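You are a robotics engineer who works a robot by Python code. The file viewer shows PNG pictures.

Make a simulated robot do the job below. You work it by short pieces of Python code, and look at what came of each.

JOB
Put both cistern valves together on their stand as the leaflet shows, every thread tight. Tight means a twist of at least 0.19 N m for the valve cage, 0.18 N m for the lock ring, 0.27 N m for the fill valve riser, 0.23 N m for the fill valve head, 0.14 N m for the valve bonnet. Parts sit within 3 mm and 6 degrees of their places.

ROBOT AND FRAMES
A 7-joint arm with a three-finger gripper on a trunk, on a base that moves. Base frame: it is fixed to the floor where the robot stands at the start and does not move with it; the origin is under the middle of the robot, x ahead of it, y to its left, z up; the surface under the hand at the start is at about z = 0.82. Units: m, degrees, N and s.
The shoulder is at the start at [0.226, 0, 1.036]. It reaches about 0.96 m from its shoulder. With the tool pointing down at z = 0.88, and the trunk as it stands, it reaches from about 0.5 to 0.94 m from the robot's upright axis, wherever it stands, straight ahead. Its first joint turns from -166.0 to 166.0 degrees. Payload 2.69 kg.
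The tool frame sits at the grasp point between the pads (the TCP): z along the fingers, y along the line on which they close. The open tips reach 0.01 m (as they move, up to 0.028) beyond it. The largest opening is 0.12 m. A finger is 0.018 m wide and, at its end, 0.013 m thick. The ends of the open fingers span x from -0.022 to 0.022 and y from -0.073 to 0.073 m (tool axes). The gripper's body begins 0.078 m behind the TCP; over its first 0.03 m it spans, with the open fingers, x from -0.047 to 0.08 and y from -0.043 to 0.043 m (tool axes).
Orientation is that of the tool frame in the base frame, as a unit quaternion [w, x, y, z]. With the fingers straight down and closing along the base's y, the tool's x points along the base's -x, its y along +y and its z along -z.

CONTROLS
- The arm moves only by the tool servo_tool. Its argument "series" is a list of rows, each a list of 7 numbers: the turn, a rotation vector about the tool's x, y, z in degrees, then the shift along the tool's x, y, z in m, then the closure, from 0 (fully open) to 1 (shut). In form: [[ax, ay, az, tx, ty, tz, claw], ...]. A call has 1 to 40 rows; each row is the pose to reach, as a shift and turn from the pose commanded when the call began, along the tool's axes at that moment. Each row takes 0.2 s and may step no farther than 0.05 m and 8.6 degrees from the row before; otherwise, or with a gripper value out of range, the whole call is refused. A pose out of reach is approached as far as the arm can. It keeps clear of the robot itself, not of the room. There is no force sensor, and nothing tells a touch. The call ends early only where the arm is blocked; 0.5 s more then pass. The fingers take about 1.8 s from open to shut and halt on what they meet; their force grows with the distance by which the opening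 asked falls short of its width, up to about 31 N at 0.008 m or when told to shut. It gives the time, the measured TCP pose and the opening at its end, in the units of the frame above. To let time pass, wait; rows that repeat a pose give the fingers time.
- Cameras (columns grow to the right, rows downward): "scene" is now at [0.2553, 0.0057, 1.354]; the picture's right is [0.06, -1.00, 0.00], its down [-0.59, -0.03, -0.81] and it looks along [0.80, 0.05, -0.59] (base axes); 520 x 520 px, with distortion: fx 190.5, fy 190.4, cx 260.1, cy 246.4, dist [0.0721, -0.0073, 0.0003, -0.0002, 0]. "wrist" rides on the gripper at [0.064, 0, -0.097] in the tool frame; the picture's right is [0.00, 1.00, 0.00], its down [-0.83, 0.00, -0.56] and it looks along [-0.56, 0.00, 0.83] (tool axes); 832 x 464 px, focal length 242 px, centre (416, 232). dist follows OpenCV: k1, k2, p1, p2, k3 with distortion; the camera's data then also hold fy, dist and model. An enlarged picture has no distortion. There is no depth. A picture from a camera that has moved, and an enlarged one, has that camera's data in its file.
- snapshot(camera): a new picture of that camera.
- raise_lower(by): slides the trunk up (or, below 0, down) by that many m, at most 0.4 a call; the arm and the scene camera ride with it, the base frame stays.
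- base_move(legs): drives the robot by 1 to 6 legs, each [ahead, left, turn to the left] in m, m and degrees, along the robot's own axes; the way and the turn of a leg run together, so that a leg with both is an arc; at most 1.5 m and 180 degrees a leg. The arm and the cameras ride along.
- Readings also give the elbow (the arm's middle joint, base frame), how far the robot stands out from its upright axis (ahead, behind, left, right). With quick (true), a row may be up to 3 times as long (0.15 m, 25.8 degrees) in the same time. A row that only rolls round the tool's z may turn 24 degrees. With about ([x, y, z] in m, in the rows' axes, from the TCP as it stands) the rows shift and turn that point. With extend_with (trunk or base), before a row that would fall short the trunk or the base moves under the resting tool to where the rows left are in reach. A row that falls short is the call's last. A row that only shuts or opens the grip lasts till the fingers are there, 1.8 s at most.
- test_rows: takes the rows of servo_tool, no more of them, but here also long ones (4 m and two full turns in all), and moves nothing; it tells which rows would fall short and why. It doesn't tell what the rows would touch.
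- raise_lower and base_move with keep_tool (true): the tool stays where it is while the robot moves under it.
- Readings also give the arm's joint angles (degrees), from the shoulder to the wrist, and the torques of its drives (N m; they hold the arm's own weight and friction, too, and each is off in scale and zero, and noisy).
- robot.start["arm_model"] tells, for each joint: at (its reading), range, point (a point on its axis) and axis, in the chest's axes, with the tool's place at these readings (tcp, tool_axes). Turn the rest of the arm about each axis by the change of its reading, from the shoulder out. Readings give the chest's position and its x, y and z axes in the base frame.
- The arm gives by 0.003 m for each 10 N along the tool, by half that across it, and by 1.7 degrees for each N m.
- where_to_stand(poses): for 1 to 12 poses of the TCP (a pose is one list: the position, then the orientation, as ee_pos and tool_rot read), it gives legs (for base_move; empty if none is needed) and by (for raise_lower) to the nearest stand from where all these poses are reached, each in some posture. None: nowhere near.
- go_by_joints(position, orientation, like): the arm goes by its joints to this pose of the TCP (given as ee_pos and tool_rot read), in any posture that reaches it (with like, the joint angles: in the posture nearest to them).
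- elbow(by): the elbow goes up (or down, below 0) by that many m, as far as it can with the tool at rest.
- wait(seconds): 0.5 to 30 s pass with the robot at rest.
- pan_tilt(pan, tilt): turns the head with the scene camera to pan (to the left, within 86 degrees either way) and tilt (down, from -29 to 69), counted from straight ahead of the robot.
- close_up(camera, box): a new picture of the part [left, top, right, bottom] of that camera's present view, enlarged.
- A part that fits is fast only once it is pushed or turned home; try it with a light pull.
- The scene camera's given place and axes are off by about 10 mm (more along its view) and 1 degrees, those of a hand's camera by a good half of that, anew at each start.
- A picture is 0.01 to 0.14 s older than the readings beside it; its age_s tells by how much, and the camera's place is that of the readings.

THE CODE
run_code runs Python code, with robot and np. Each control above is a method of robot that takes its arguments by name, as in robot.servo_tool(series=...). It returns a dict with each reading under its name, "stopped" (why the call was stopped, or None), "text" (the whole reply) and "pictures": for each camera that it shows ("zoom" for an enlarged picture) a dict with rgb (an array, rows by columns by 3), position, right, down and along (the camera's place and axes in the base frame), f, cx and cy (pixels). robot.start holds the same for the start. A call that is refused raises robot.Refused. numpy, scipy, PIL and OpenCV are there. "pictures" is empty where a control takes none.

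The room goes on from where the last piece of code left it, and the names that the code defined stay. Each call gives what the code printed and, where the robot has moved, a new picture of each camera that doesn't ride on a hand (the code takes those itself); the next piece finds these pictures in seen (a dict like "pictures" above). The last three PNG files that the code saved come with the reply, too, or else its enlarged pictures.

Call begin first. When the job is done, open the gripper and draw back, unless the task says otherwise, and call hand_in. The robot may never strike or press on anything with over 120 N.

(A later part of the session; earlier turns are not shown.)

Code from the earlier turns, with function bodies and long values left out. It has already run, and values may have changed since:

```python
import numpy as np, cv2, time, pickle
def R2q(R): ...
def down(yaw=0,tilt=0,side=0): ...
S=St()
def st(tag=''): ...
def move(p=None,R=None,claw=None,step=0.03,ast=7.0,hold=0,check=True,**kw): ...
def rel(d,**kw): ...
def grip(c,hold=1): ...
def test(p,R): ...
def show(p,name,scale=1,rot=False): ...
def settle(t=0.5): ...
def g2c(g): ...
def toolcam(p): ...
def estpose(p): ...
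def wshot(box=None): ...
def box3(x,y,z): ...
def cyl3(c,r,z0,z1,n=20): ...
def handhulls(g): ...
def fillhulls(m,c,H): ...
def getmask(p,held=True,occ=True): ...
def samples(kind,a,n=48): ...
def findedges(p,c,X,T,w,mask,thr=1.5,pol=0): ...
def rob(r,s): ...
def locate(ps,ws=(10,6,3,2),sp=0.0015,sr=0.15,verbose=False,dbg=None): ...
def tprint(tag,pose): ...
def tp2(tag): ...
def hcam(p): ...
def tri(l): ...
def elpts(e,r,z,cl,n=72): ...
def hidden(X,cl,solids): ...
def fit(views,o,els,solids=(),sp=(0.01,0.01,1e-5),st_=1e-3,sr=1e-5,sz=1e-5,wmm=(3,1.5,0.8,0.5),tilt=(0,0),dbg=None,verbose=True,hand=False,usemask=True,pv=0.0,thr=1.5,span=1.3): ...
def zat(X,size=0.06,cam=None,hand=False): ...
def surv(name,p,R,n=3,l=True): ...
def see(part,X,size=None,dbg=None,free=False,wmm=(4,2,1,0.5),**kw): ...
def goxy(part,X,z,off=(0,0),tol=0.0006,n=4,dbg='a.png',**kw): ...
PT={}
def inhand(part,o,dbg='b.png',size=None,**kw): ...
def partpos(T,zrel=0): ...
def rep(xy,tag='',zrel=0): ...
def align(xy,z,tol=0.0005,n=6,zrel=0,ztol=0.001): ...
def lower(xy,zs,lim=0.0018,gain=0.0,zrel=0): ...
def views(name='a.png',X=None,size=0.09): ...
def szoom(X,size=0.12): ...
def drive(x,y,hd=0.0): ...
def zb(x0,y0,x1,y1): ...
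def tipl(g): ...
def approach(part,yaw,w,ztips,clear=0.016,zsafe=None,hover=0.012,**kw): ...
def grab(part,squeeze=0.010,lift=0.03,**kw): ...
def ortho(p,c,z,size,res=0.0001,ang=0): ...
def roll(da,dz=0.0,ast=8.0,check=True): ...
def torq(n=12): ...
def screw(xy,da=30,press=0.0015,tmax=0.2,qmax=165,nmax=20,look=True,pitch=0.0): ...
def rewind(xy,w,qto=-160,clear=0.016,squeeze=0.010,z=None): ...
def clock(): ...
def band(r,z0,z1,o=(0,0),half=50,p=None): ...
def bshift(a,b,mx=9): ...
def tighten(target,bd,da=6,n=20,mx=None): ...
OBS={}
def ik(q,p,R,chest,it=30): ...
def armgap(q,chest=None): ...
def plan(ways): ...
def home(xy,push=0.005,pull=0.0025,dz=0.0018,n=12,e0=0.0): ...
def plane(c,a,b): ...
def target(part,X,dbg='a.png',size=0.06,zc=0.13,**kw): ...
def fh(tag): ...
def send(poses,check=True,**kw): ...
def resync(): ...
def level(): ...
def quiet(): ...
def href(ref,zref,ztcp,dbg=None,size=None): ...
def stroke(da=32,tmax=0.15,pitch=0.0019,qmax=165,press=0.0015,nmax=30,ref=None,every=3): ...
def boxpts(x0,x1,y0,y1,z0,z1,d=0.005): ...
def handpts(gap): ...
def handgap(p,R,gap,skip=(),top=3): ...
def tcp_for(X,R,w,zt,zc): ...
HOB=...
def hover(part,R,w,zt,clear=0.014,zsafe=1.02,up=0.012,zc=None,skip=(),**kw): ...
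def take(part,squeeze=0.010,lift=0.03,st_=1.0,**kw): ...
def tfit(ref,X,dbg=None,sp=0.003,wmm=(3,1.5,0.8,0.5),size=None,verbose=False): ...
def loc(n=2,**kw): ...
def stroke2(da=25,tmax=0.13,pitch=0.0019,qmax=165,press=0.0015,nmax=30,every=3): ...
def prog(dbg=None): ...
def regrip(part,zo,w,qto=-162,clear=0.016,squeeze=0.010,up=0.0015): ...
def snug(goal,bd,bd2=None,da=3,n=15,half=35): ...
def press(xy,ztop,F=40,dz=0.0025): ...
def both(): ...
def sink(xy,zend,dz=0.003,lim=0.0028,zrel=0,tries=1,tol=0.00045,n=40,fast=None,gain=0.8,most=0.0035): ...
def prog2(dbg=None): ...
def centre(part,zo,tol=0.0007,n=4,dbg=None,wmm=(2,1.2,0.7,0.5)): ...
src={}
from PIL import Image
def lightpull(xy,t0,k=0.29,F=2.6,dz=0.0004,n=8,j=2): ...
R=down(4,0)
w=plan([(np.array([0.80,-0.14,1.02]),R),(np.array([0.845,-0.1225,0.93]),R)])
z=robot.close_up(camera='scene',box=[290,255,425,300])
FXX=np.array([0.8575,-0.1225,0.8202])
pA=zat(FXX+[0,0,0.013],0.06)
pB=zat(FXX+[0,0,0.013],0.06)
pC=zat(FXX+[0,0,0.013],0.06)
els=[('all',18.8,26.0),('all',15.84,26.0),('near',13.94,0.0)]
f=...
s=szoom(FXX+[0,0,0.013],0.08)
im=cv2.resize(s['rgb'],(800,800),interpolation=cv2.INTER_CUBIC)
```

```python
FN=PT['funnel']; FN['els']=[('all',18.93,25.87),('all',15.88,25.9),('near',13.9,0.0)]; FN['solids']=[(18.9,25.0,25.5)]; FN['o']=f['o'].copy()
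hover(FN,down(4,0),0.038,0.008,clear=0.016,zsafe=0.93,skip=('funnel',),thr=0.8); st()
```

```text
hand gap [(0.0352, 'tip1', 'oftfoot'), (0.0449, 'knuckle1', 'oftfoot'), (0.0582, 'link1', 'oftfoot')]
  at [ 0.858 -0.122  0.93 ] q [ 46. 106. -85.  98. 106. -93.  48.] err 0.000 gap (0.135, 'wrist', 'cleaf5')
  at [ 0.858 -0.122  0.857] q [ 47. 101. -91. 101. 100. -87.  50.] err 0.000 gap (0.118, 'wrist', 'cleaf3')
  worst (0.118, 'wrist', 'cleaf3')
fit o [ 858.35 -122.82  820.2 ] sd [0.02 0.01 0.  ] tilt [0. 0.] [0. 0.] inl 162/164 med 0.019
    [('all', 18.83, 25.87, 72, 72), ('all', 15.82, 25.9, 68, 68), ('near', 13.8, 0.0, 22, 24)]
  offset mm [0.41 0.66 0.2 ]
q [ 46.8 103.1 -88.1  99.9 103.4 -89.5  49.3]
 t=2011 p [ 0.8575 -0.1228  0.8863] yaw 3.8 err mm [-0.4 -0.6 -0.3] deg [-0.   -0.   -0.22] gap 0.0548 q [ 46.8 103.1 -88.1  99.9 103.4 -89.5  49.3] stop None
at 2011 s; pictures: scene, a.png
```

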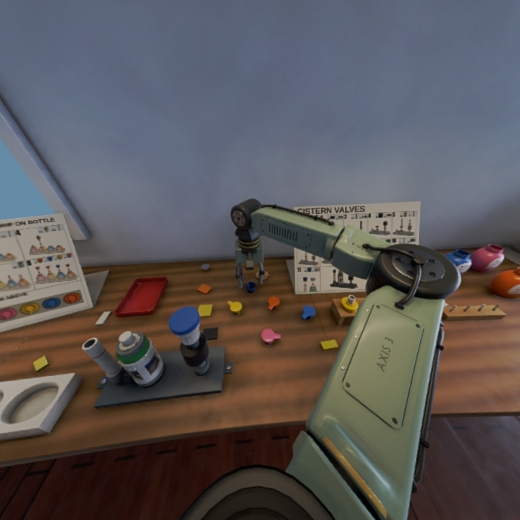

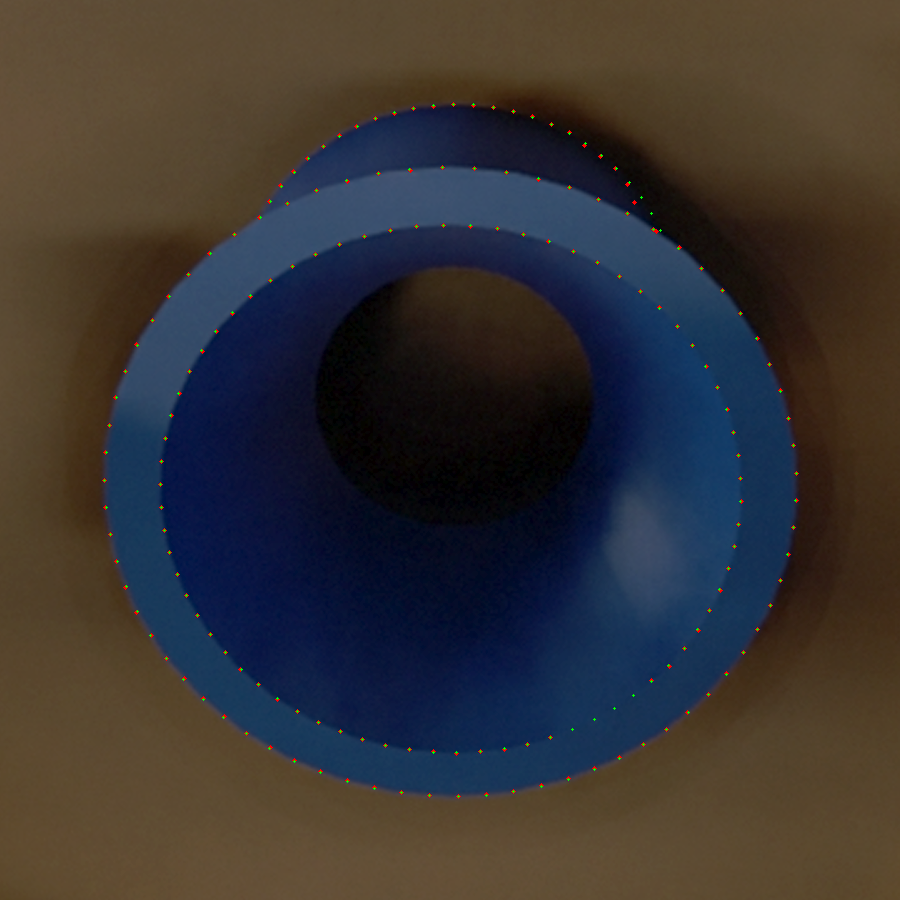

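```python
f=take(FN,squeeze=0.009,lift=0.03,st_=1.5,thr=0.8)
s=szoom(S.p-[0,0,0.025],0.09); im=cv2.resize(s['rgb'],(800,800),interpolation=cv2.INTER_CUBIC); show(255*(im/255.)**0.6,'a.png')
```

```text
fit o [ 857.66 -122.26  820.2 ] sd [0.02 0.01 0.  ] tilt [0. 0.] [0. 0.] inl 168/172 med 0.022
    [('all', 18.9, 25.87, 70, 72), ('all', 15.88, 25.9, 71, 71), ('near', 13.9, 0.0, 27, 29)]
  offset mm [ 1.28  0.47 -0.77]
fit o [ 857.78 -122.29  820.2 ] sd [0.02 0.01 0.  ] tilt [0. 0.] [0. 0.] inl 168/172 med 0.025
    [('all', 18.83, 25.87, 71, 72), ('all', 15.82, 25.9, 72, 72), ('near', 13.8, 0.0, 25, 28)]
  offset mm [-0.82 -0.76  0.26]
fit o [ 857.36 -122.13  820.2 ] sd [0.02 0.01 0.  ] tilt [0. 0.] [0. 0.] inl 168/171 med 0.024
    [('all', 18.8, 25.87, 71, 72), ('all', 15.79, 25.9, 71, 71), ('near', 13.77, 0.0, 26, 28)]
  offset mm [-0.96  0.3  -0.59]
expected in hand [ -0.9    0.35 -37.08] [-0.03 -0.05]
gap 0.0366
 t=2016 p [ 0.858  -0.1209  0.8872] yaw 3.8 err mm [0.6 1.3 0.9] deg [-0.   -0.   -0.22] gap 0.0366 q [ 46.4 103.1 -88.6  99.7 103.3 -89.1  49.3] stop None
fit o [  0.44   0.15 -36.87] sd [0.06 0.04 0.08] tilt [-0.39  0.08] [0.11 0.08] inl 129/130 med 0.023
    [('all', 18.93, 25.87, 44, 45), ('all', 15.88, 25.9, 56, 56), ('near', 13.9, 0.0, 29, 29)]
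at 2016 s; pictures: scene, b.png, a.png
```

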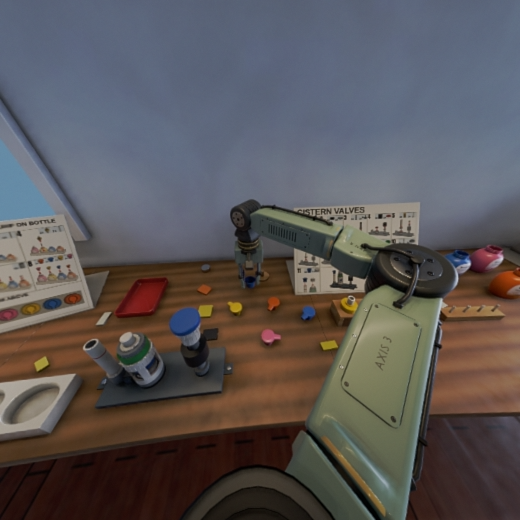

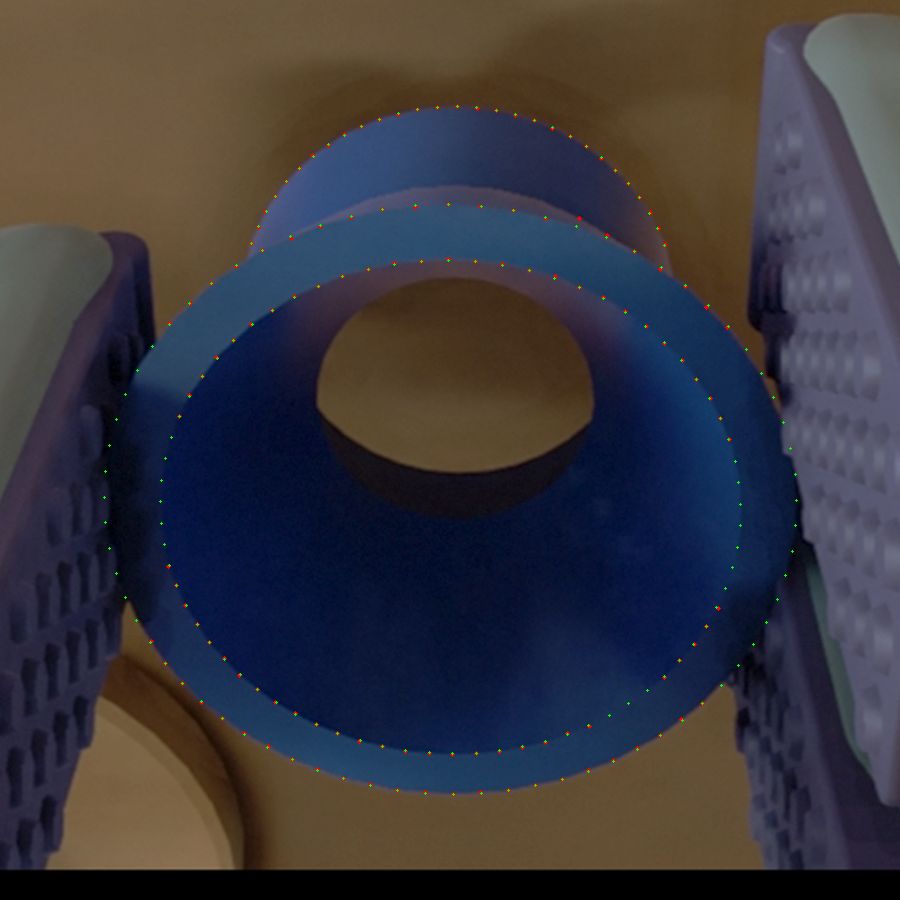

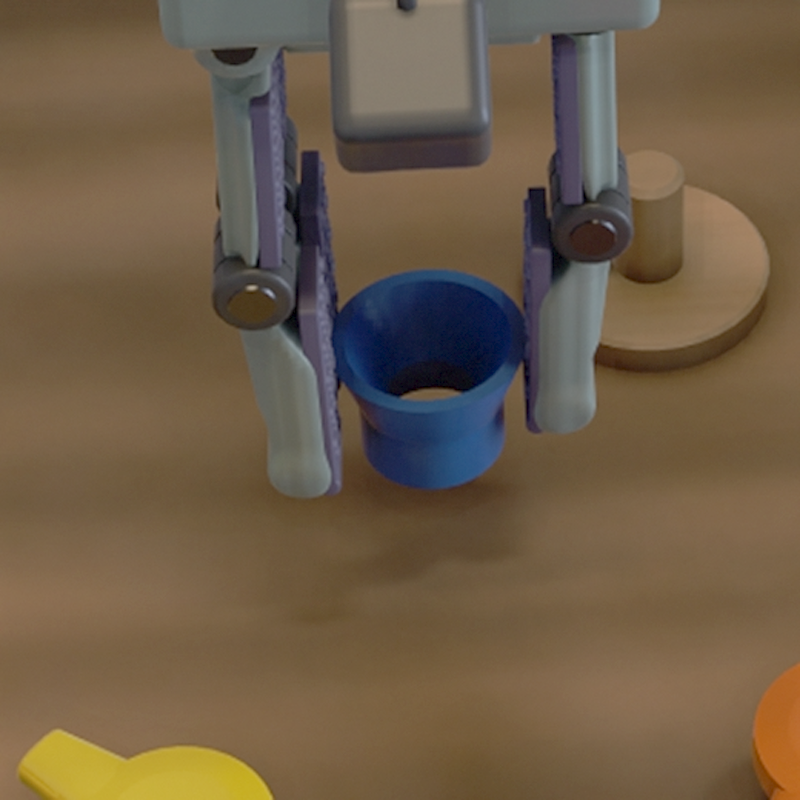

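```python
HOB.pop('funnel',None)
R=down(4,0)
move([0.85,-0.12,0.98],R); move([0.735,-0.095,1.09],R); st()
drive(0.0,0.10,0); st()
f=inhand(FN,S.ho,tilt=S.ht,st_=1.0,sp=(0.002,0.002,0.001),wmm=(1.5,0.8,0.5),thr=0.8,dbg=None)
w=plan([(np.array([0.61,0.165,1.09]),R),(np.array([0.61,0.165,1.04]),R)])
move([0.612,0.165,1.09],R); move([0.612,0.165,1.045],R,step=0.015); settle()
T=loc(); print(T[0],S.info)
OT={'els':[('far',10.97,136.6-6.9),('all',8.17,137.25-6.9),('cyl',11.05,45,100),('near',11.0,136.6-6.9)],'solids':[]}
p=zat(np.array([0.5915,0.1657,0.97]),0.06); p['ep'],p['eR']=S.T
Image.fromarray(p['rgb']).save('a.png')
```

```text
t=2019 p [ 0.7331 -0.0944  1.0919] yaw 3.8 err mm [-1.9  0.6  1.9] deg [ 0.   -0.11 -0.22] gap 0.0366 q [  52.9  116.1  -62.3  106.6  124.2 -105.7   61.2] stop None
base [-0.0027, 0.1017, -0.1] stop None tcp [0.6116 0.165  1.0906] yaw 4.0 [0.66, 0.306, 0.306, 0.306]
 t=2022 p [0.6116 0.165  1.0906] yaw 4.0 err mm [0.5 0.3 0.2] deg [0. 0. 0.] gap 0.0366 q [  52.9  116.1  -62.3  106.6  124.2 -105.8   61.1] stop None
fit o [  0.58   0.16 -37.  ] sd [0.06 0.04 0.08] tilt [-0.34 -0.04] [0.11 0.08] inl 132/133 med 0.038
    [('all', 18.93, 25.87, 45, 45), ('all', 15.88, 25.9, 58, 59), ('near', 13.9, 0.0, 29, 29)]
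  at [0.61  0.165 1.09 ] q [  53.  116.  -62.  107.  124. -106.   61.] err 0.000 gap (0.17, 'upper', 'fill')
  at [0.61  0.165 1.04 ] q [  54.  112.  -66.  113.  120. -101.   62.] err 0.000 gap (0.144, 'fore', 'fill')
  worst (0.144, 'fore', 'fill')
[0.6112 0.1664 1.0463] {'n': 88, 'inl': 68, 'med': 0.16816810543293656, 'sd': array([0.19, 0.13, 0.17]), 'dx': array([-0.3 ,  2.09,  0.72]), 'dr': array([ 0.01, -0.02, -0.04])}
at 2025 s; pictures: scene, a.png
```

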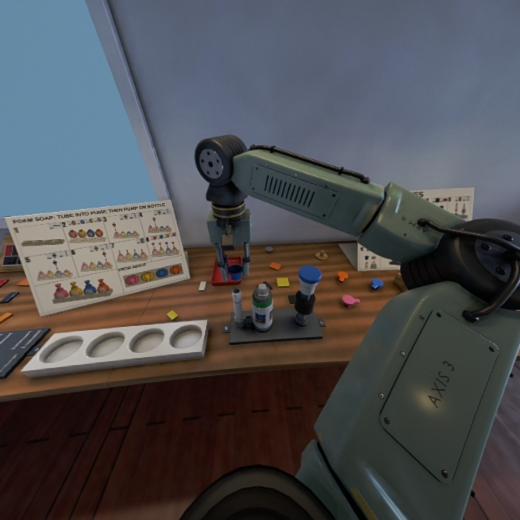

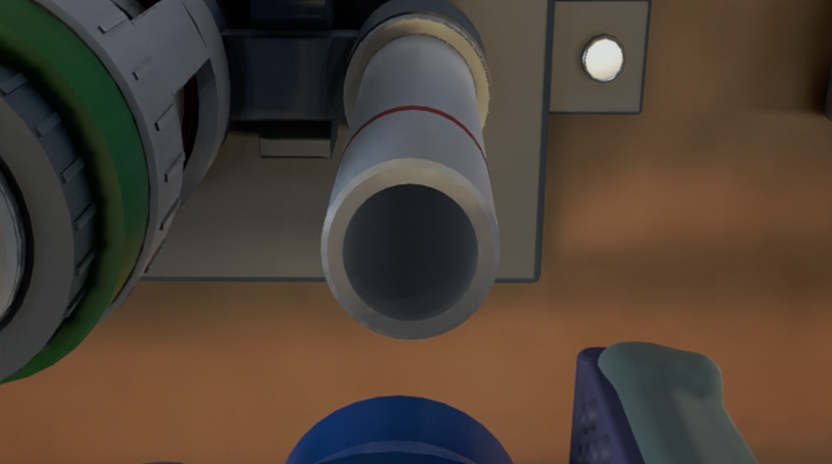

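```python
OT={'els':[('far',10.97,-0.65),('all',8.17,0.0),('near',10.97,-0.65)],'solids':[]}
X0_=np.array([0.5915,0.1657,0.980])
f1=fit([p],X0_,OT['els'],sp=(0.003,0.003,0.002),wmm=(2,1.2,0.6,0.4),dbg=None)
move([0.602,0.165,1.036],R,step=0.008); settle(); T=loc(); print(T[0],S.info['inl'],S.info['n'])
p2=zat(X0_,0.06); p2['ep'],p2['eR']=S.T
f2=fit([p2],f1['o'],OT['els'],sp=(0.003,0.003,0.002),wmm=(2,1.2,0.6,0.4),dbg=None)
f3=fit([p,p2],f1['o'],OT['els'],sp=(0.003,0.003,0.002),wmm=(2,1.2,0.6,0.4),dbg='a.png',sr=0.0002)
```

```text
fit o [590.77 165.97 981.19] sd [0.05 0.02 0.19] tilt [0. 0.] [0. 0.] inl 134/136 med 0.046
    [('far', 10.97, -0.65, 37, 37), ('all', 8.17, 0.0, 72, 72), ('near', 10.97, -0.65, 25, 27)]
[0.6008 0.1677 1.0365] 70 86
fit o [590.75 165.95 980.79] sd [0.18 0.03 0.62] tilt [0. 0.] [0. 0.] inl 59/60 med 0.018
    [('far', 10.97, -0.65, 3, 3), ('all', 8.17, 0.0, 32, 32), ('near', 10.97, -0.65, 24, 25)]
fit o [591.17 165.97 979.83] sd [0.1  0.01 0.33] tilt [0. 0.] [0. 0.] inl 194/196 med 0.015
    [('far', 11.0, -0.65, 40, 40), ('all', 8.29, 0.0, 103, 103), ('near', 11.07, -0.65, 51, 53)]
at 2026 s; pictures: scene, a.png
```

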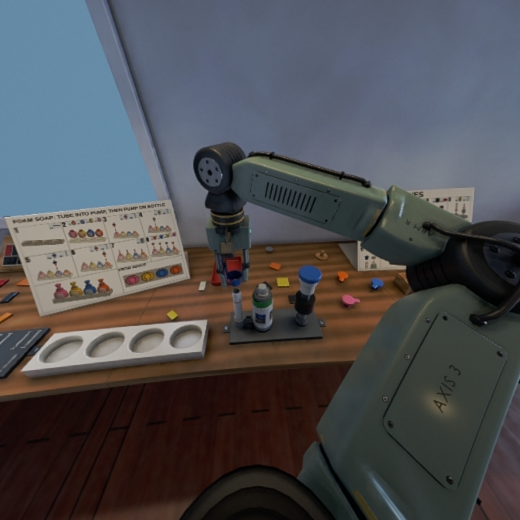

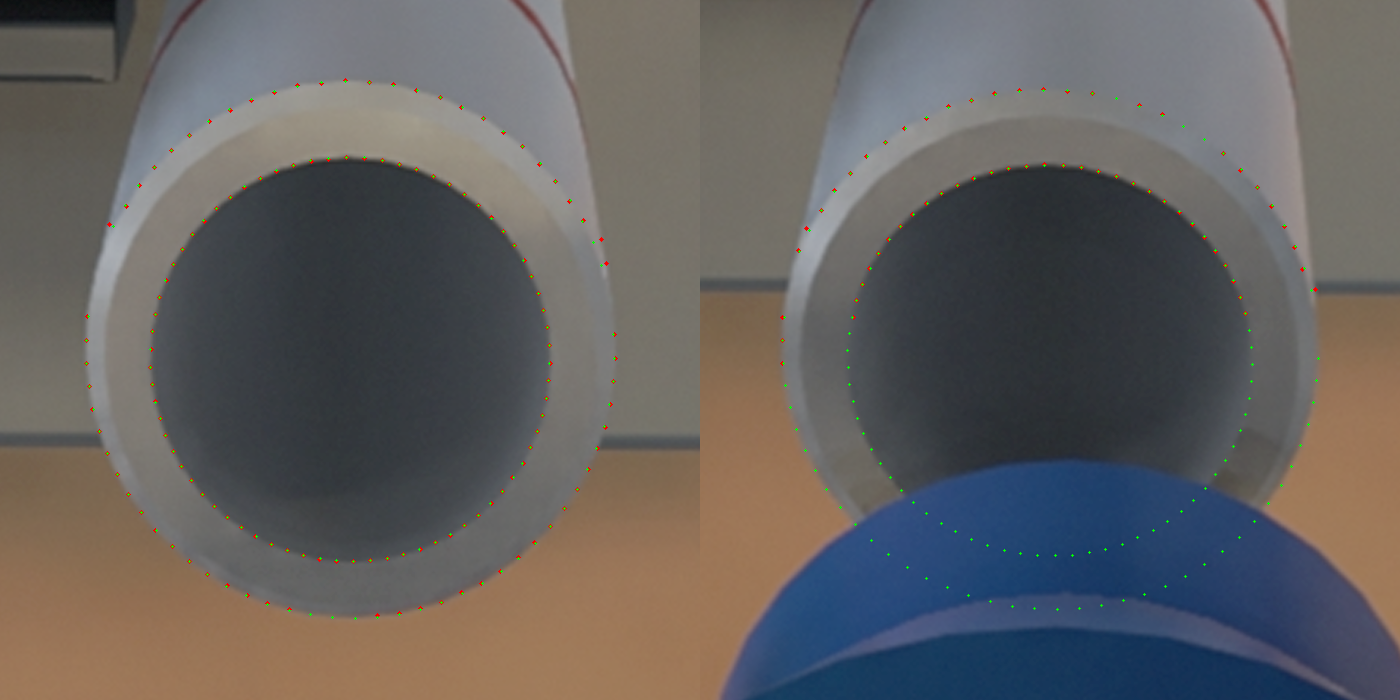

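```python
FP=np.array([0.5910,0.16597])
print(align(FP,0.989,tol=0.001,n=3)); print(align(FP,0.984,tol=0.0004))
t_free=torq(10)[0]; print(t_free)
r=sink(FP,0.966,dz=0.0015,lim=0.0018,tries=1); print(r); st()
w_,s_=views('a.png',X=[FP[0],FP[1],0.98],size=0.07)
```

```text
align part off mm [10.36  1.97] z 999.55 lean [0.01 0.28] | true-cmd [-1.2  2.7  0.5] tau [13.31  7.85 -4.5   0.  ] gap 0.0366 inl 70/86 [0.18 0.12 0.16]
align part off mm [0.24 0.67] z 988.71 lean [-0.03  0.3 ] | true-cmd [-0.9  3.4  0.3] tau [12.72  7.76 -5.47 -0.18] gap 0.0366 inl 64/77 [0.19 0.12 0.15]
True
align part off mm [0.24 0.67] z 988.71 lean [-0.03  0.3 ] | true-cmd [-0.9  3.4  0.3] tau [12.72  7.76 -5.47 -0.18] gap 0.0366 inl 64/77 [0.19 0.12 0.15]
align part off mm [0.33 0.41] z 983.67 lean [0.03 0.25] | true-cmd [-0.6  3.8 -0.1] tau [12.41  7.66 -5.08  0.02] gap 0.0366 inl 67/76 [0.19 0.12 0.15]
align part off mm [0.34 0.39] z 983.69 lean [0.02 0.24] | true-cmd [-0.2  4.1 -0.1] tau [13.45  8.51 -5.59 -0.04] gap 0.0366 inl 62/75 [0.19 0.12 0.15]
align part off mm [ 0.5  -0.46] z 984.50 lean [0.02 0.27] | true-cmd [0.2 3.6 0.8] tau [13.    8.21 -4.95 -0.04] gap 0.0366 inl 63/75 [0.19 0.12 0.15]
align part off mm [-1.04 -0.54] z 984.51 lean [-0.04  0.29] | true-cmd [-1.   3.2  1.2] tau [12.16  7.87 -4.59  0.03] gap 0.0366 inl 62/74 [0.2  0.12 0.15]
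align part off mm [-0.06  0.27] z 984.67 lean [0.06 0.21] | true-cmd [-0.8  3.5  1.7] tau [13.36  7.57 -5.36 -0.03] gap 0.0366 inl 62/75 [0.19 0.12 0.15]
True
[-0.343 13.082  7.934 -4.943 -0.102 -0.053 -0.017]
to 983.2 part off mm [0.04 0.27] z 983.57 lean [0.05 0.24] | true-cmd [-0.7  3.5  2.1] tau [13.16  7.81 -4.37 -0.06] gap 0.0366 inl 61/73 [0.21 0.12 0.15]
to 981.7 part off mm [-0.09  0.35] z 982.19 lean [0.   0.26] | true-cmd [-0.8  3.6  2.3] tau [12.26  7.49 -4.44  0.02] gap 0.0366 inl 62/75 [0.2  0.12 0.15]
to 980.2 part off mm [0.73 0.33] z 980.44 lean [-0.    0.24] | true-cmd [-0.   3.6  2. ] tau [12.87  7.6  -4.65 -0.04] gap 0.0366 inl 62/72 [0.2  0.11 0.15]
to 978.7 part off mm [-0.09  0.43] z 979.30 lean [-0.    0.26] | true-cmd [-0.3  3.7  2.4] tau [12.66  7.77 -4.31  0.  ] gap 0.0366 inl 59/71 [0.19 0.11 0.15]
to 977.2 part off mm [-0.81 -0.56] z 977.43 lean [-0.11  0.16] | true-cmd [-1.1  2.6  2. ] tau [12.98  8.26 -4.52  0.02] gap 0.0366 inl 64/71 [0.19 0.11 0.14]
to 975.7 part off mm [-0.57 -0.42] z 975.33 lean [-0.05  0.24] | true-cmd [-1.4  2.4  1.4] tau [12.49  7.85 -3.9   0.04] gap 0.0366 inl 60/71 [0.19 0.11 0.14]
to 974.2 part off mm [ 0.29 -0.48] z 974.24 lean [0.01 0.26] | true-cmd [-1.   2.4  1.8] tau [13.19  7.61 -5.31 -0.07] gap 0.0366 inl 59/70 [0.19 0.11 0.14]
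to 972.7 part off mm [0.4 0.5] z 973.06 lean [0.   0.32] | true-cmd [-0.9  3.   2.1] tau [13.56  8.29 -4.85  0.02] gap 0.0366 inl 65/69 [0.19 0.11 0.14]
to 971.2 part off mm [0.25 0.26] z 971.19 lean [-0.02  0.28] | true-cmd [-1.   3.1  1.8] tau [12.5   7.66 -3.97 -0.01] gap 0.0366 inl 59/65 [0.2  0.11 0.14]
to 969.7 part off mm [0.35 0.24] z 969.71 lean [0.01 0.26] | true-cmd [-0.9  3.1  1.8] tau [12.75  7.8  -4.52  0.08] gap 0.0366 inl 57/64 [0.2  0.11 0.14]
to 968.2 part off mm [0.28 0.36] z 968.82 lean [-0.01  0.27] | true-cmd [-1.   3.2  2.4] tau [12.83  6.66 -4.32 -0.02] gap 0.0366 inl 55/64 [0.21 0.11 0.14]
to 966.7 part off mm [0.28 0.07] z 968.92 lean [0.01 0.26] | true-cmd [-1.   2.9  4. ] tau [11.59  5.54 -3.4   0.  ] gap 0.0366 inl 57/65 [0.21 0.11 0.14]
to 968.6 part off mm [0.17 0.06] z 968.93 lean [-0.06  0.26] | true-cmd [-0.9  3.   2. ] tau [13.39  7.8  -4.2  -0.04] gap 0.0366 inl 57/65 [0.21 0.11 0.14]
to 967.1 part off mm [0.14 0.07] z 968.90 lean [-0.07  0.26] | true-cmd [-0.9  3.   3.5] tau [12.1   6.35 -3.6   0.03] gap 0.0366 inl 55/65 [0.21 0.11 0.14]
to 966.0 part off mm [0.25 0.07] z 968.86 lean [-0.05  0.26] | true-cmd [-0.8  3.   4.6] tau [11.63  4.96 -4.11  0.03] gap 0.0366 inl 55/65 [0.2  0.11 0.14]
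  held up at 968.9
False
 t=2039 p [0.5914 0.1634 1.0064] yaw 3.9 err mm [-0.1  0.6  5.1] deg [ 0.12 -0.11 -0.1 ] gap 0.0366 q [ 55.9 109.7 -67.4 119.5 118.5 -98.5  65.7] stop None
at 2039 s; pictures: scene, a.png
```

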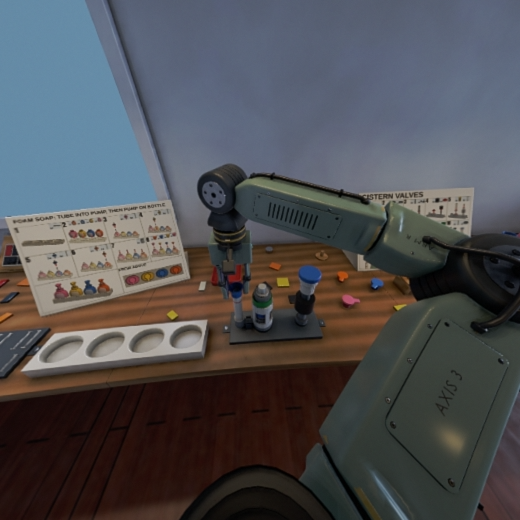

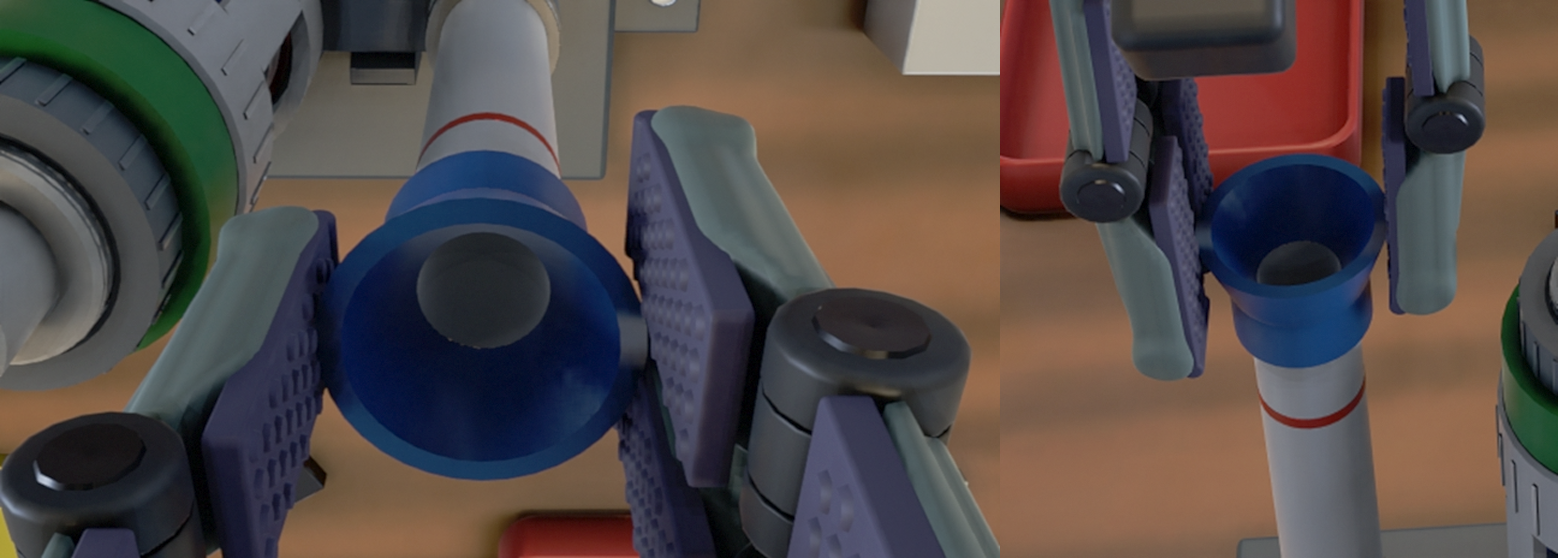

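```python
for i in range(2):
    rel([0,0,-0.0012],step=0.002); rep(FP,'push')
print(torq(6)[0]-t_free)
lag=S.T[0][2]-S.cp[2]
rel([0,0,lag-0.0020],step=0.002)
print(lightpull(FP,t_free,F=2.4,dz=0.00035,n=9))
f=inhand(FN,S.ho,tilt=S.ht,st_=1.0,sp=(0.002,0.002,0.001),wmm=(1.5,0.8,0.5),thr=0.8,dbg='a.png')
```

```text
push part off mm [0.15 0.23] z 968.87 lean [-0.13  0.33] | true-cmd [-0.9  3.2  5.8] tau [11.98  4.24 -2.97 -0.03] gap 0.0366 inl 59/66 [0.2  0.11 0.14]
push part off mm [0.41 0.17] z 968.91 lean [-0.08  0.35] | true-cmd [-0.6  3.1  7. ] tau [10.8   4.12 -2.95 -0.08] gap 0.0366 inl 57/66 [0.2  0.11 0.14]
[-1.157  -2.0487 -4.1773  2.8947  0.432   0.9247 -0.0197]
rest part off mm [0.46 0.  ] z 968.88 lean [-0.08  0.33] | true-cmd [-0.6  3.   2. ] tau [12.69  7.94 -4.51 -0.03] gap 0.0366 inl 57/66 [0.21 0.11 0.14]
pull -3.1 N part off mm [ 0.06 -0.25] z 968.99 lean [-0.06  0.29] | true-cmd [-1.   2.7  2.1] tau [12.9   7.33 -3.95  0.03] gap 0.0366 inl 56/65 [0.21 0.11 0.14]
pull -1.3 N part off mm [ 0.19 -0.54] z 969.13 lean [0.04 0.17] | true-cmd [-0.8  2.3  1.9] tau [12.75  7.39 -5.42 -0.02] gap 0.0366 inl 63/65 [0.2  0.11 0.14]
pull -0.9 N part off mm [ 0.23 -0.54] z 969.12 lean [0.04 0.17] | true-cmd [-0.7  2.3  1.5] tau [13.02  7.77 -5.07  0.03] gap 0.0366 inl 63/65 [0.19 0.11 0.14]
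pull -1.0 N part off mm [ 0.2  -0.53] z 969.12 lean [0.04 0.17] | true-cmd [-0.8  2.3  1.2] tau [12.96  7.6  -4.68 -0.05] gap 0.0366 inl 63/65 [0.19 0.11 0.14]
pull -1.5 N part off mm [ 0.2  -0.54] z 969.12 lean [0.04 0.17] | true-cmd [-0.8  2.3  0.8] tau [13.47  7.67 -5.55  0.01] gap 0.0366 inl 62/65 [0.19 0.11 0.14]
pull 1.9 N part off mm [ 0.26 -0.39] z 969.06 lean [0.13 0.26] | true-cmd [-0.7  2.5  0.4] tau [13.72  8.32 -6.   -0.08] gap 0.0366 inl 64/67 [0.19 0.11 0.14]
pull 4.8 N part off mm [ 0.42 -0.41] z 969.10 lean [0.2  0.25] | true-cmd [-0.4  2.5  0.1] tau [13.47  9.33 -6.26 -0.07] gap 0.0366 inl 62/65 [0.2  0.11 0.14]
FAST
True
fit o [  0.54   0.28 -36.94] sd [0.06 0.04 0.08] tilt [-0.1  -0.05] [0.11 0.08] inl 132/132 med 0.040
    [('all', 18.93, 25.87, 45, 45), ('all', 15.88, 25.9, 59, 59), ('near', 13.9, 0.0, 28, 28)]
at 2061 s; pictures: scene, a.png
```

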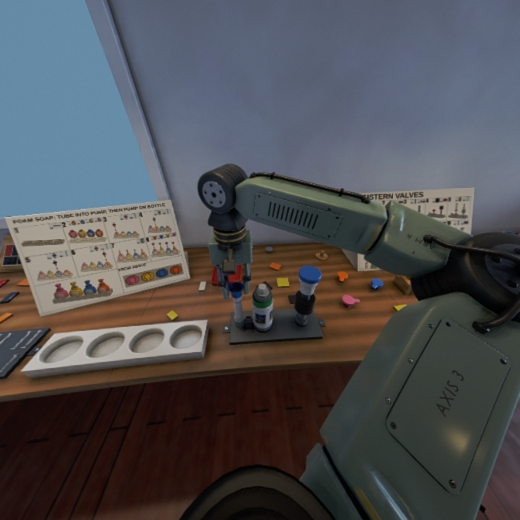

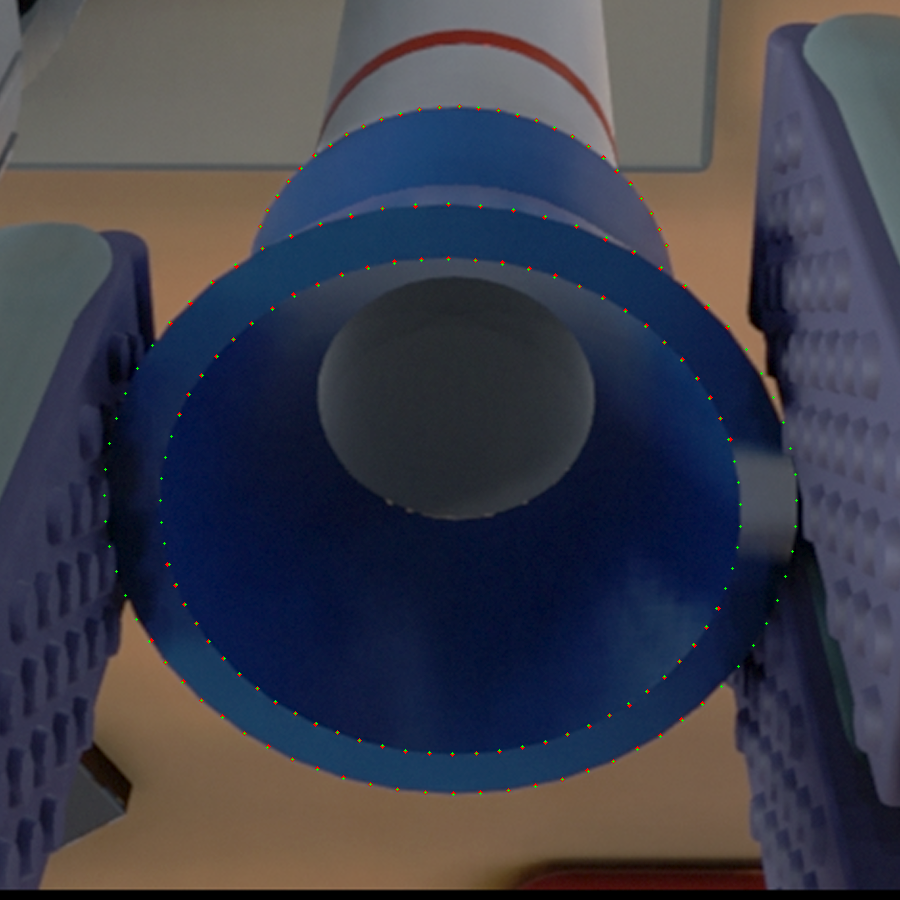

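```python
print(torq(3)[0]-t_free); rep(FP,'still')
rel([0,0,-0.0022],step=0.002); rep(FP,'rest'); print(torq(4)[0]-t_free)
grip(g2c(0.042)); grip(g2c(0.050)); print(S.gap); S.held=[]
rel([0,0,0.02],step=0.005); rel([0,0,0.025],step=0.01); settle(); T=loc()
FUNX=np.r_[FP,0.969]
p=zat(FUNX+[0,0,0.013],0.07); p['ep'],p['eR']=S.T
f=fit([p],FUNX,FN['els'],FN['solids'],sp=(0.003,0.003,0.002),st_=2,wmm=(2,1.2,0.8,0.5),dbg='a.png',thr=0.8)
HOB['oft']=(FP,0.019,0.9955); OBS['oft']=(FP,0.019,0.9955)
```

```text
[ 0.4263  0.748   1.106  -1.3703 -0.7613  0.133  -0.0497]
still part off mm [ 0.38 -0.29] z 969.15 lean [0.21 0.  ] | true-cmd [-0.4  2.5  0.1] tau [13.73  8.88 -6.42 -0.1 ] gap 0.0366 inl 61/65 [0.2  0.11 0.14]
rest part off mm [ 0.04 -0.17] z 968.95 lean [0.04 0.01] | true-cmd [-0.9  2.6  2.1] tau [12.93  7.69 -4.67  0.03] gap 0.0366 inl 58/65 [0.19 0.11 0.14]
[ 0.1705  0.338  -0.0465  0.023  -0.198   0.0505 -0.0405]
0.0502
fit o [590.78 165.89 968.88] sd [0.05 0.05 0.1 ] tilt [-0.09 -0.05] [0.13 0.08] inl 167/167 med 0.044
    [('all', 18.93, 25.87, 72, 72), ('all', 15.88, 25.9, 72, 72), ('near', 13.9, 0.0, 23, 23)]
at 2067 s; pictures: scene, a.png
```

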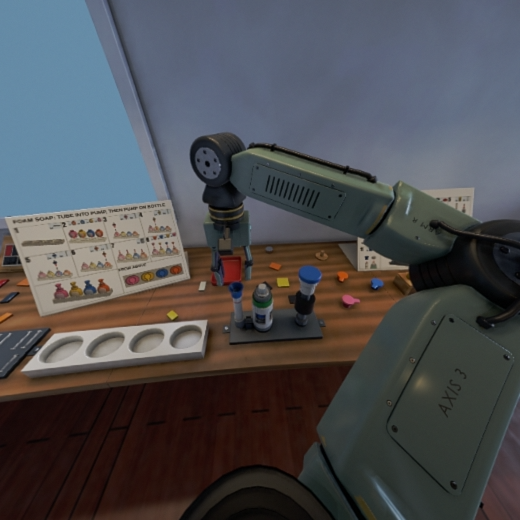

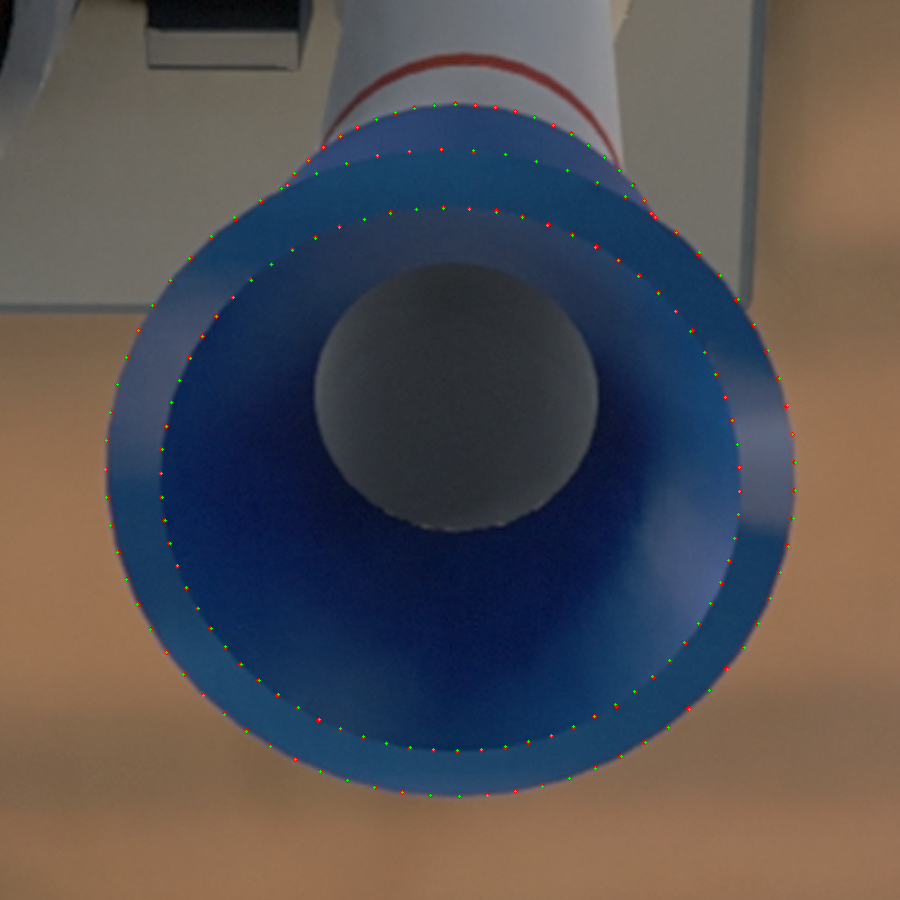

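```python
R=down(4,0)
move([0.595,0.163,1.09],R,step=0.015); move([0.64,0.15,1.09],R)
drive(0.125,-0.15,0); st()
Rb=down(4,-4)
w=plan([(np.array([0.88,0.04,1.02]),R),(np.array([0.93,0.066,0.93]),Rb),(np.array([0.968,0.066,0.853]),Rb)])
print(handgap(np.array([0.968,0.066,0.853]),Rb,0.05,skip=('button',)))
print(robot.where_to_stand(poses=[list(map(float,np.r_[[0.968,0.066,0.853],R2q(Rb)]))])['text'][:400])
```

```text
base [0.1251, -0.1434, 0.2] stop None tcp [ 0.7668 -0.0952  1.0914] yaw 4.1 [0.69, 0.306, 0.306, 0.306]
 t=2073 p [ 0.7668 -0.0952  1.0914] yaw 4.1 err mm [0.3 0.3 0. ] deg [0. 0. 0.] gap 0.0502 q [  51.8  114.9  -64.3  102.   121.2 -107.2   56.8] stop None
  at [0.88 0.04 1.02] q [  23.  112.  -83.   79.  110. -101.   55.] err 0.000 gap (0.12, 'upper', 'fill')
  at [0.93  0.066 0.93 ] q [ 18. 105. -90.  75. 101. -92.  54.] err 0.000 gap (0.096, 'upper', 'fill')
  at [0.968 0.066 0.853] q [ 15.  99. -95.  68.  97. -86.  49.] err 0.000 gap (0.075, 'upper', 'fill')
  worst (0.075, 'upper', 'fill')
[(0.0194, 'wrist', 'wall'), (0.0222, 'rear', 'wall'), (0.0359, 'flange', 'wall')]
legs: [[0.075, 0.0, 0.0]]
by: 0.0
at 2073 s; pictures: scene
```

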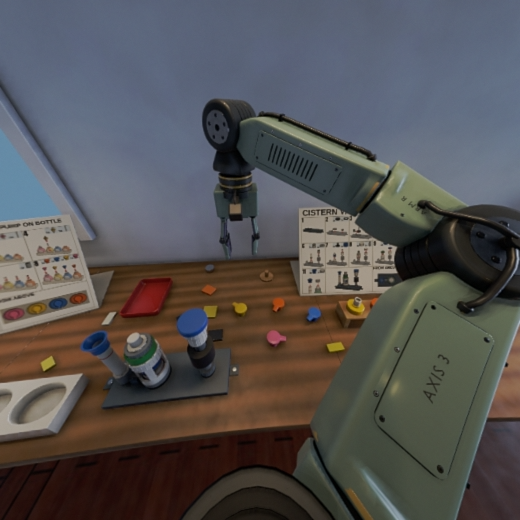

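```python
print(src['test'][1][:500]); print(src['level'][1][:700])
BT=PT['button']
for tl in (-4,-7,-10):
    Rb=down(4,tl); p=tcp_for(BT['o'],Rb,0.034,0.004,0.011)
    print(tl,p,handgap(p,Rb,0.05,skip=('button',)))
    print(test(p,Rb))
```

```text
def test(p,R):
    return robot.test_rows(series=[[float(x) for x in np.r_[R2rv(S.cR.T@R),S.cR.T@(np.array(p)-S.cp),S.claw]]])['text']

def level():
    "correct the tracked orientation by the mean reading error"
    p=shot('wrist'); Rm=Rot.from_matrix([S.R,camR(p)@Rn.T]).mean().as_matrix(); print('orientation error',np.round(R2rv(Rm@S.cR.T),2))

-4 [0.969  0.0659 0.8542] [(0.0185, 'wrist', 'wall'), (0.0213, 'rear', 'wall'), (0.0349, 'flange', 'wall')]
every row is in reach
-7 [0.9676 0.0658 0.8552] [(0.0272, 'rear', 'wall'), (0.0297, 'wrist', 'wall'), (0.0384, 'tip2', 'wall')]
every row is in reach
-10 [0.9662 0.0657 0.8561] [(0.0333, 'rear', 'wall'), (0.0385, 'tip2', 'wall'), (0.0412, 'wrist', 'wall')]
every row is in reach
at 2073 s; pictures: scene
```

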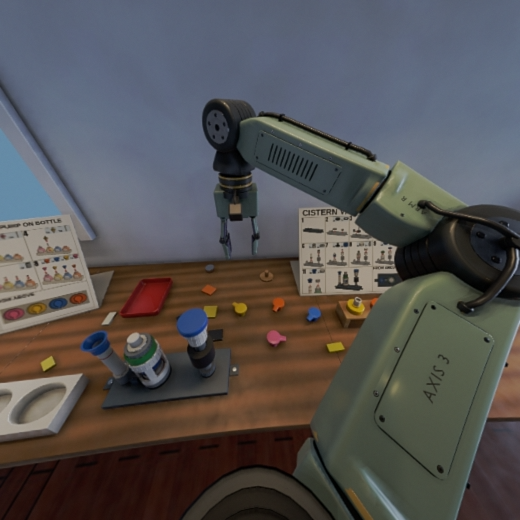

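```python
Rb=down(4,-5)
move([0.86,0.03,1.04],Rb); st(); print(armgap(S.q))
move([0.89,0.06,0.93],Rb); settle(); st(); print(armgap(S.q))
BX_=BT['o'].copy()
pA=zat(BX_+[0,0,0.009],0.055)
move([0.94,0.064,0.905],Rb,step=0.02); settle(); st(); print(armgap(S.q),handgap(S.p,S.R,0.05))
pB=zat(BX_+[0,0,0.009],0.055)
els=[('far',16.9,16.0),('near',16.93,0.0),('near',16.9,16.0),('all',15.0,18.0)]
f=fit([pA,pB],BX_,els,solids=[(16.5,0,15.5)],sp=(0.01,0.01,1e-5),sr=0.001,sz=np.array([0.002,1e-5,0.002,0.002]),pv=0.0015,wmm=(3,1.5,0.8,0.5),dbg='a.png',thr=0.8)
```

```text
t=2074 p [0.8602 0.0307 1.0403] yaw 3.9 err mm [0.2 0.7 0.3] deg [ 0.06 -0.05 -0.1 ] gap 0.0502 q [ 28.8 114.3 -78.9  87.5 110.  -98.5  58.9] stop None
(0.136, 'upper', 'fill')
 t=2076 p [0.8872 0.06   0.9319] yaw 3.9 err mm [-2.8  0.   1.9] deg [-0.06  0.06 -0.1 ] gap 0.0502 q [ 23.6 106.3 -88.1  87.4 102.  -90.1  60.5] stop None
(0.113, 'upper', 'fill')
 t=2078 p [0.9393 0.0621 0.9042] yaw 3.9 err mm [-0.7 -1.9 -0.8] deg [-0.06  0.06 -0.1 ] gap 0.0502 q [ 18.5 102.6 -90.5  75.6  98.4 -89.6  53.4] stop None
(0.092, 'upper', 'fill') [(0.0407, 'tip2', 'button'), (0.0424, 'tip1', 'button'), (0.0514, 'wrist', 'wall')]
fit o [971.05  65.63 820.2 ] sd [1.27 1.06 0.  ] tilt [0. 0.] [0. 0.] inl 304/345 med 0.046
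    [('far', 17.04, 16.0, 61, 77), ('near', 16.91, 0.0, 56, 62), ('near', 16.97, 16.42, 62, 62), ('all', 16.92, 16.27, 125, 144)]
at 2078 s; pictures: scene, a.png
```

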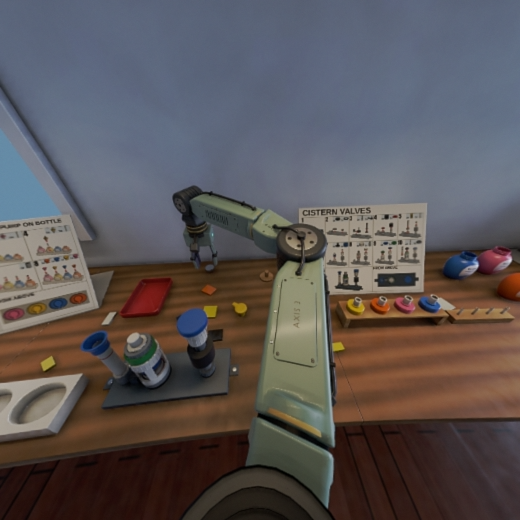

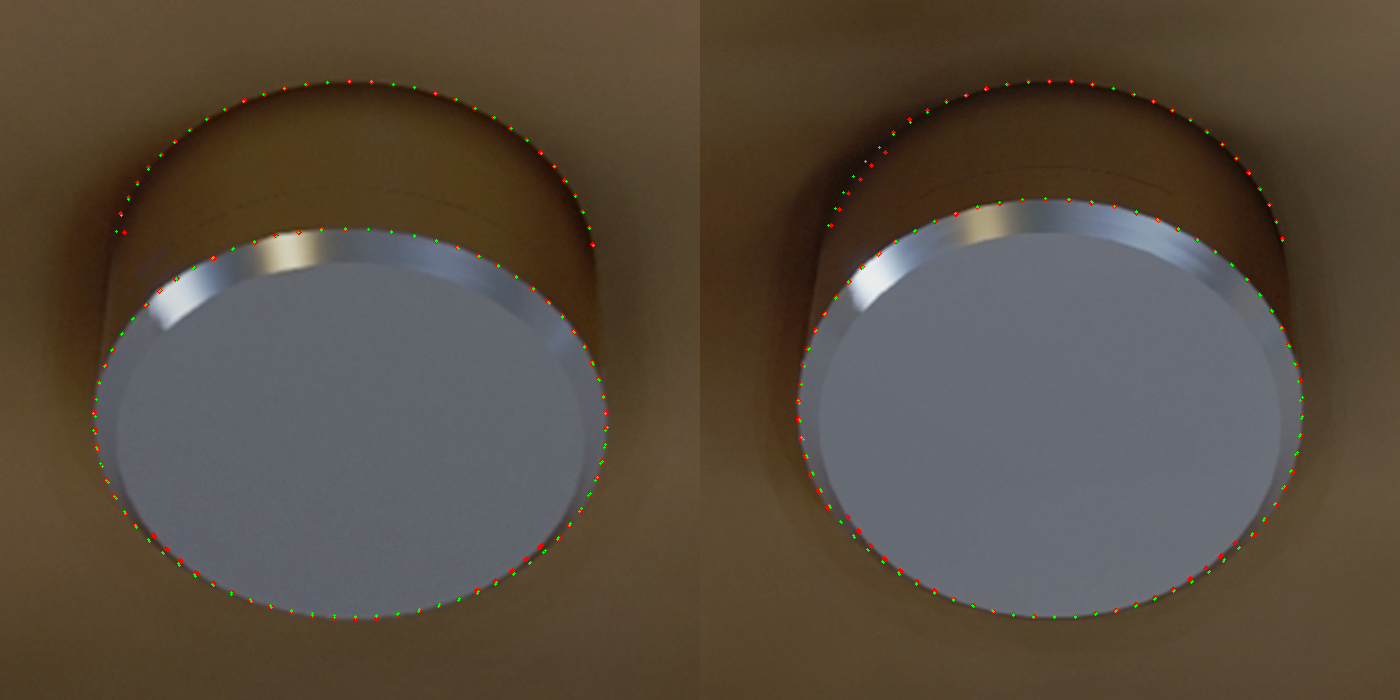

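```python
els=[('all',15.45,17.9),('near',16.95,16.4),('near',16.93,0.0)]
f=fit([pA,pB],f['o'],els,solids=[(16.5,0,15.5)],sp=(0.01,0.01,1e-5),sr=0.0003,sz=np.array([0.0005,0.0005,1e-5]),pv=0.0015,wmm=(0.8,0.5,0.4),dbg='b.png',thr=0.8)
BT['els']=[(e[0],float(e[1]),float(e[2])) for e in f['els']]; BT['solids']=[(16.5,0,15.5)]; BT['o']=f['o'].copy()
hover(BT,Rb,0.034,0.004,clear=0.016,zsafe=0.90,skip=('button',),thr=0.8,wmm=(3,1.2,0.6,0.4)); st(); print(armgap(S.q),handgap(S.p,S.R,0.05,skip=('button',)))
```

```text
fit o [971.14  65.61 820.2 ] sd [1.23 1.06 0.  ] tilt [0. 0.] [0. 0.] inl 261/265 med 0.022
    [('all', 15.45, 17.96, 144, 144), ('near', 16.99, 16.41, 62, 62), ('near', 16.94, 0.0, 55, 59)]
hand gap [(0.0217, 'wrist', 'wall'), (0.0227, 'rear', 'wall'), (0.0372, 'flange', 'wall')]
  at [0.969 0.065 0.9  ] q [ 15. 102. -92.  67.  98. -90.  48.] err 0.000 gap (0.078, 'upper', 'fill')
  at [0.969 0.065 0.855] q [ 15.  98. -94.  69.  95. -86.  49.] err 0.000 gap (0.076, 'upper', 'fill')
  worst (0.076, 'upper', 'fill')
fit o [970.42  66.32 820.2 ] sd [0.02 0.02 0.  ] tilt [0. 0.] [0. 0.] inl 124/127 med 0.022
    [('all', 15.39, 17.96, 72, 72), ('near', 16.93, 16.41, 28, 28), ('near', 16.88, 0.0, 24, 27)]
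  offset mm [-0.55  1.42  0.47]
fit o [970.7   66.47 820.2 ] sd [0.03 0.02 0.  ] tilt [0. 0.] [0. 0.] inl 96/126 med 0.058
    [('all', 16.77, 17.96, 55, 69), ('near', 16.29, 16.41, 20, 28), ('near', 16.14, 0.0, 21, 29)]
  offset mm [ 0.01  0.27 -0.28]
q [ 14.9 100.4 -92.7  68.   96.9 -88.1  49.1]
 t=2080 p [0.9683 0.0665 0.8808] yaw 3.9 err mm [-0.3 -0.4 -0.1] deg [ 0.06 -0.05 -0.1 ] gap 0.0502 q [ 14.9 100.4 -92.7  68.   96.9 -88.1  49.1] stop None
(0.079, 'upper', 'fill') [(0.0226, 'wrist', 'wall'), (0.0234, 'rear', 'wall'), (0.0381, 'flange', 'wall')]
at 2080 s; pictures: scene, b.png, a.png
```

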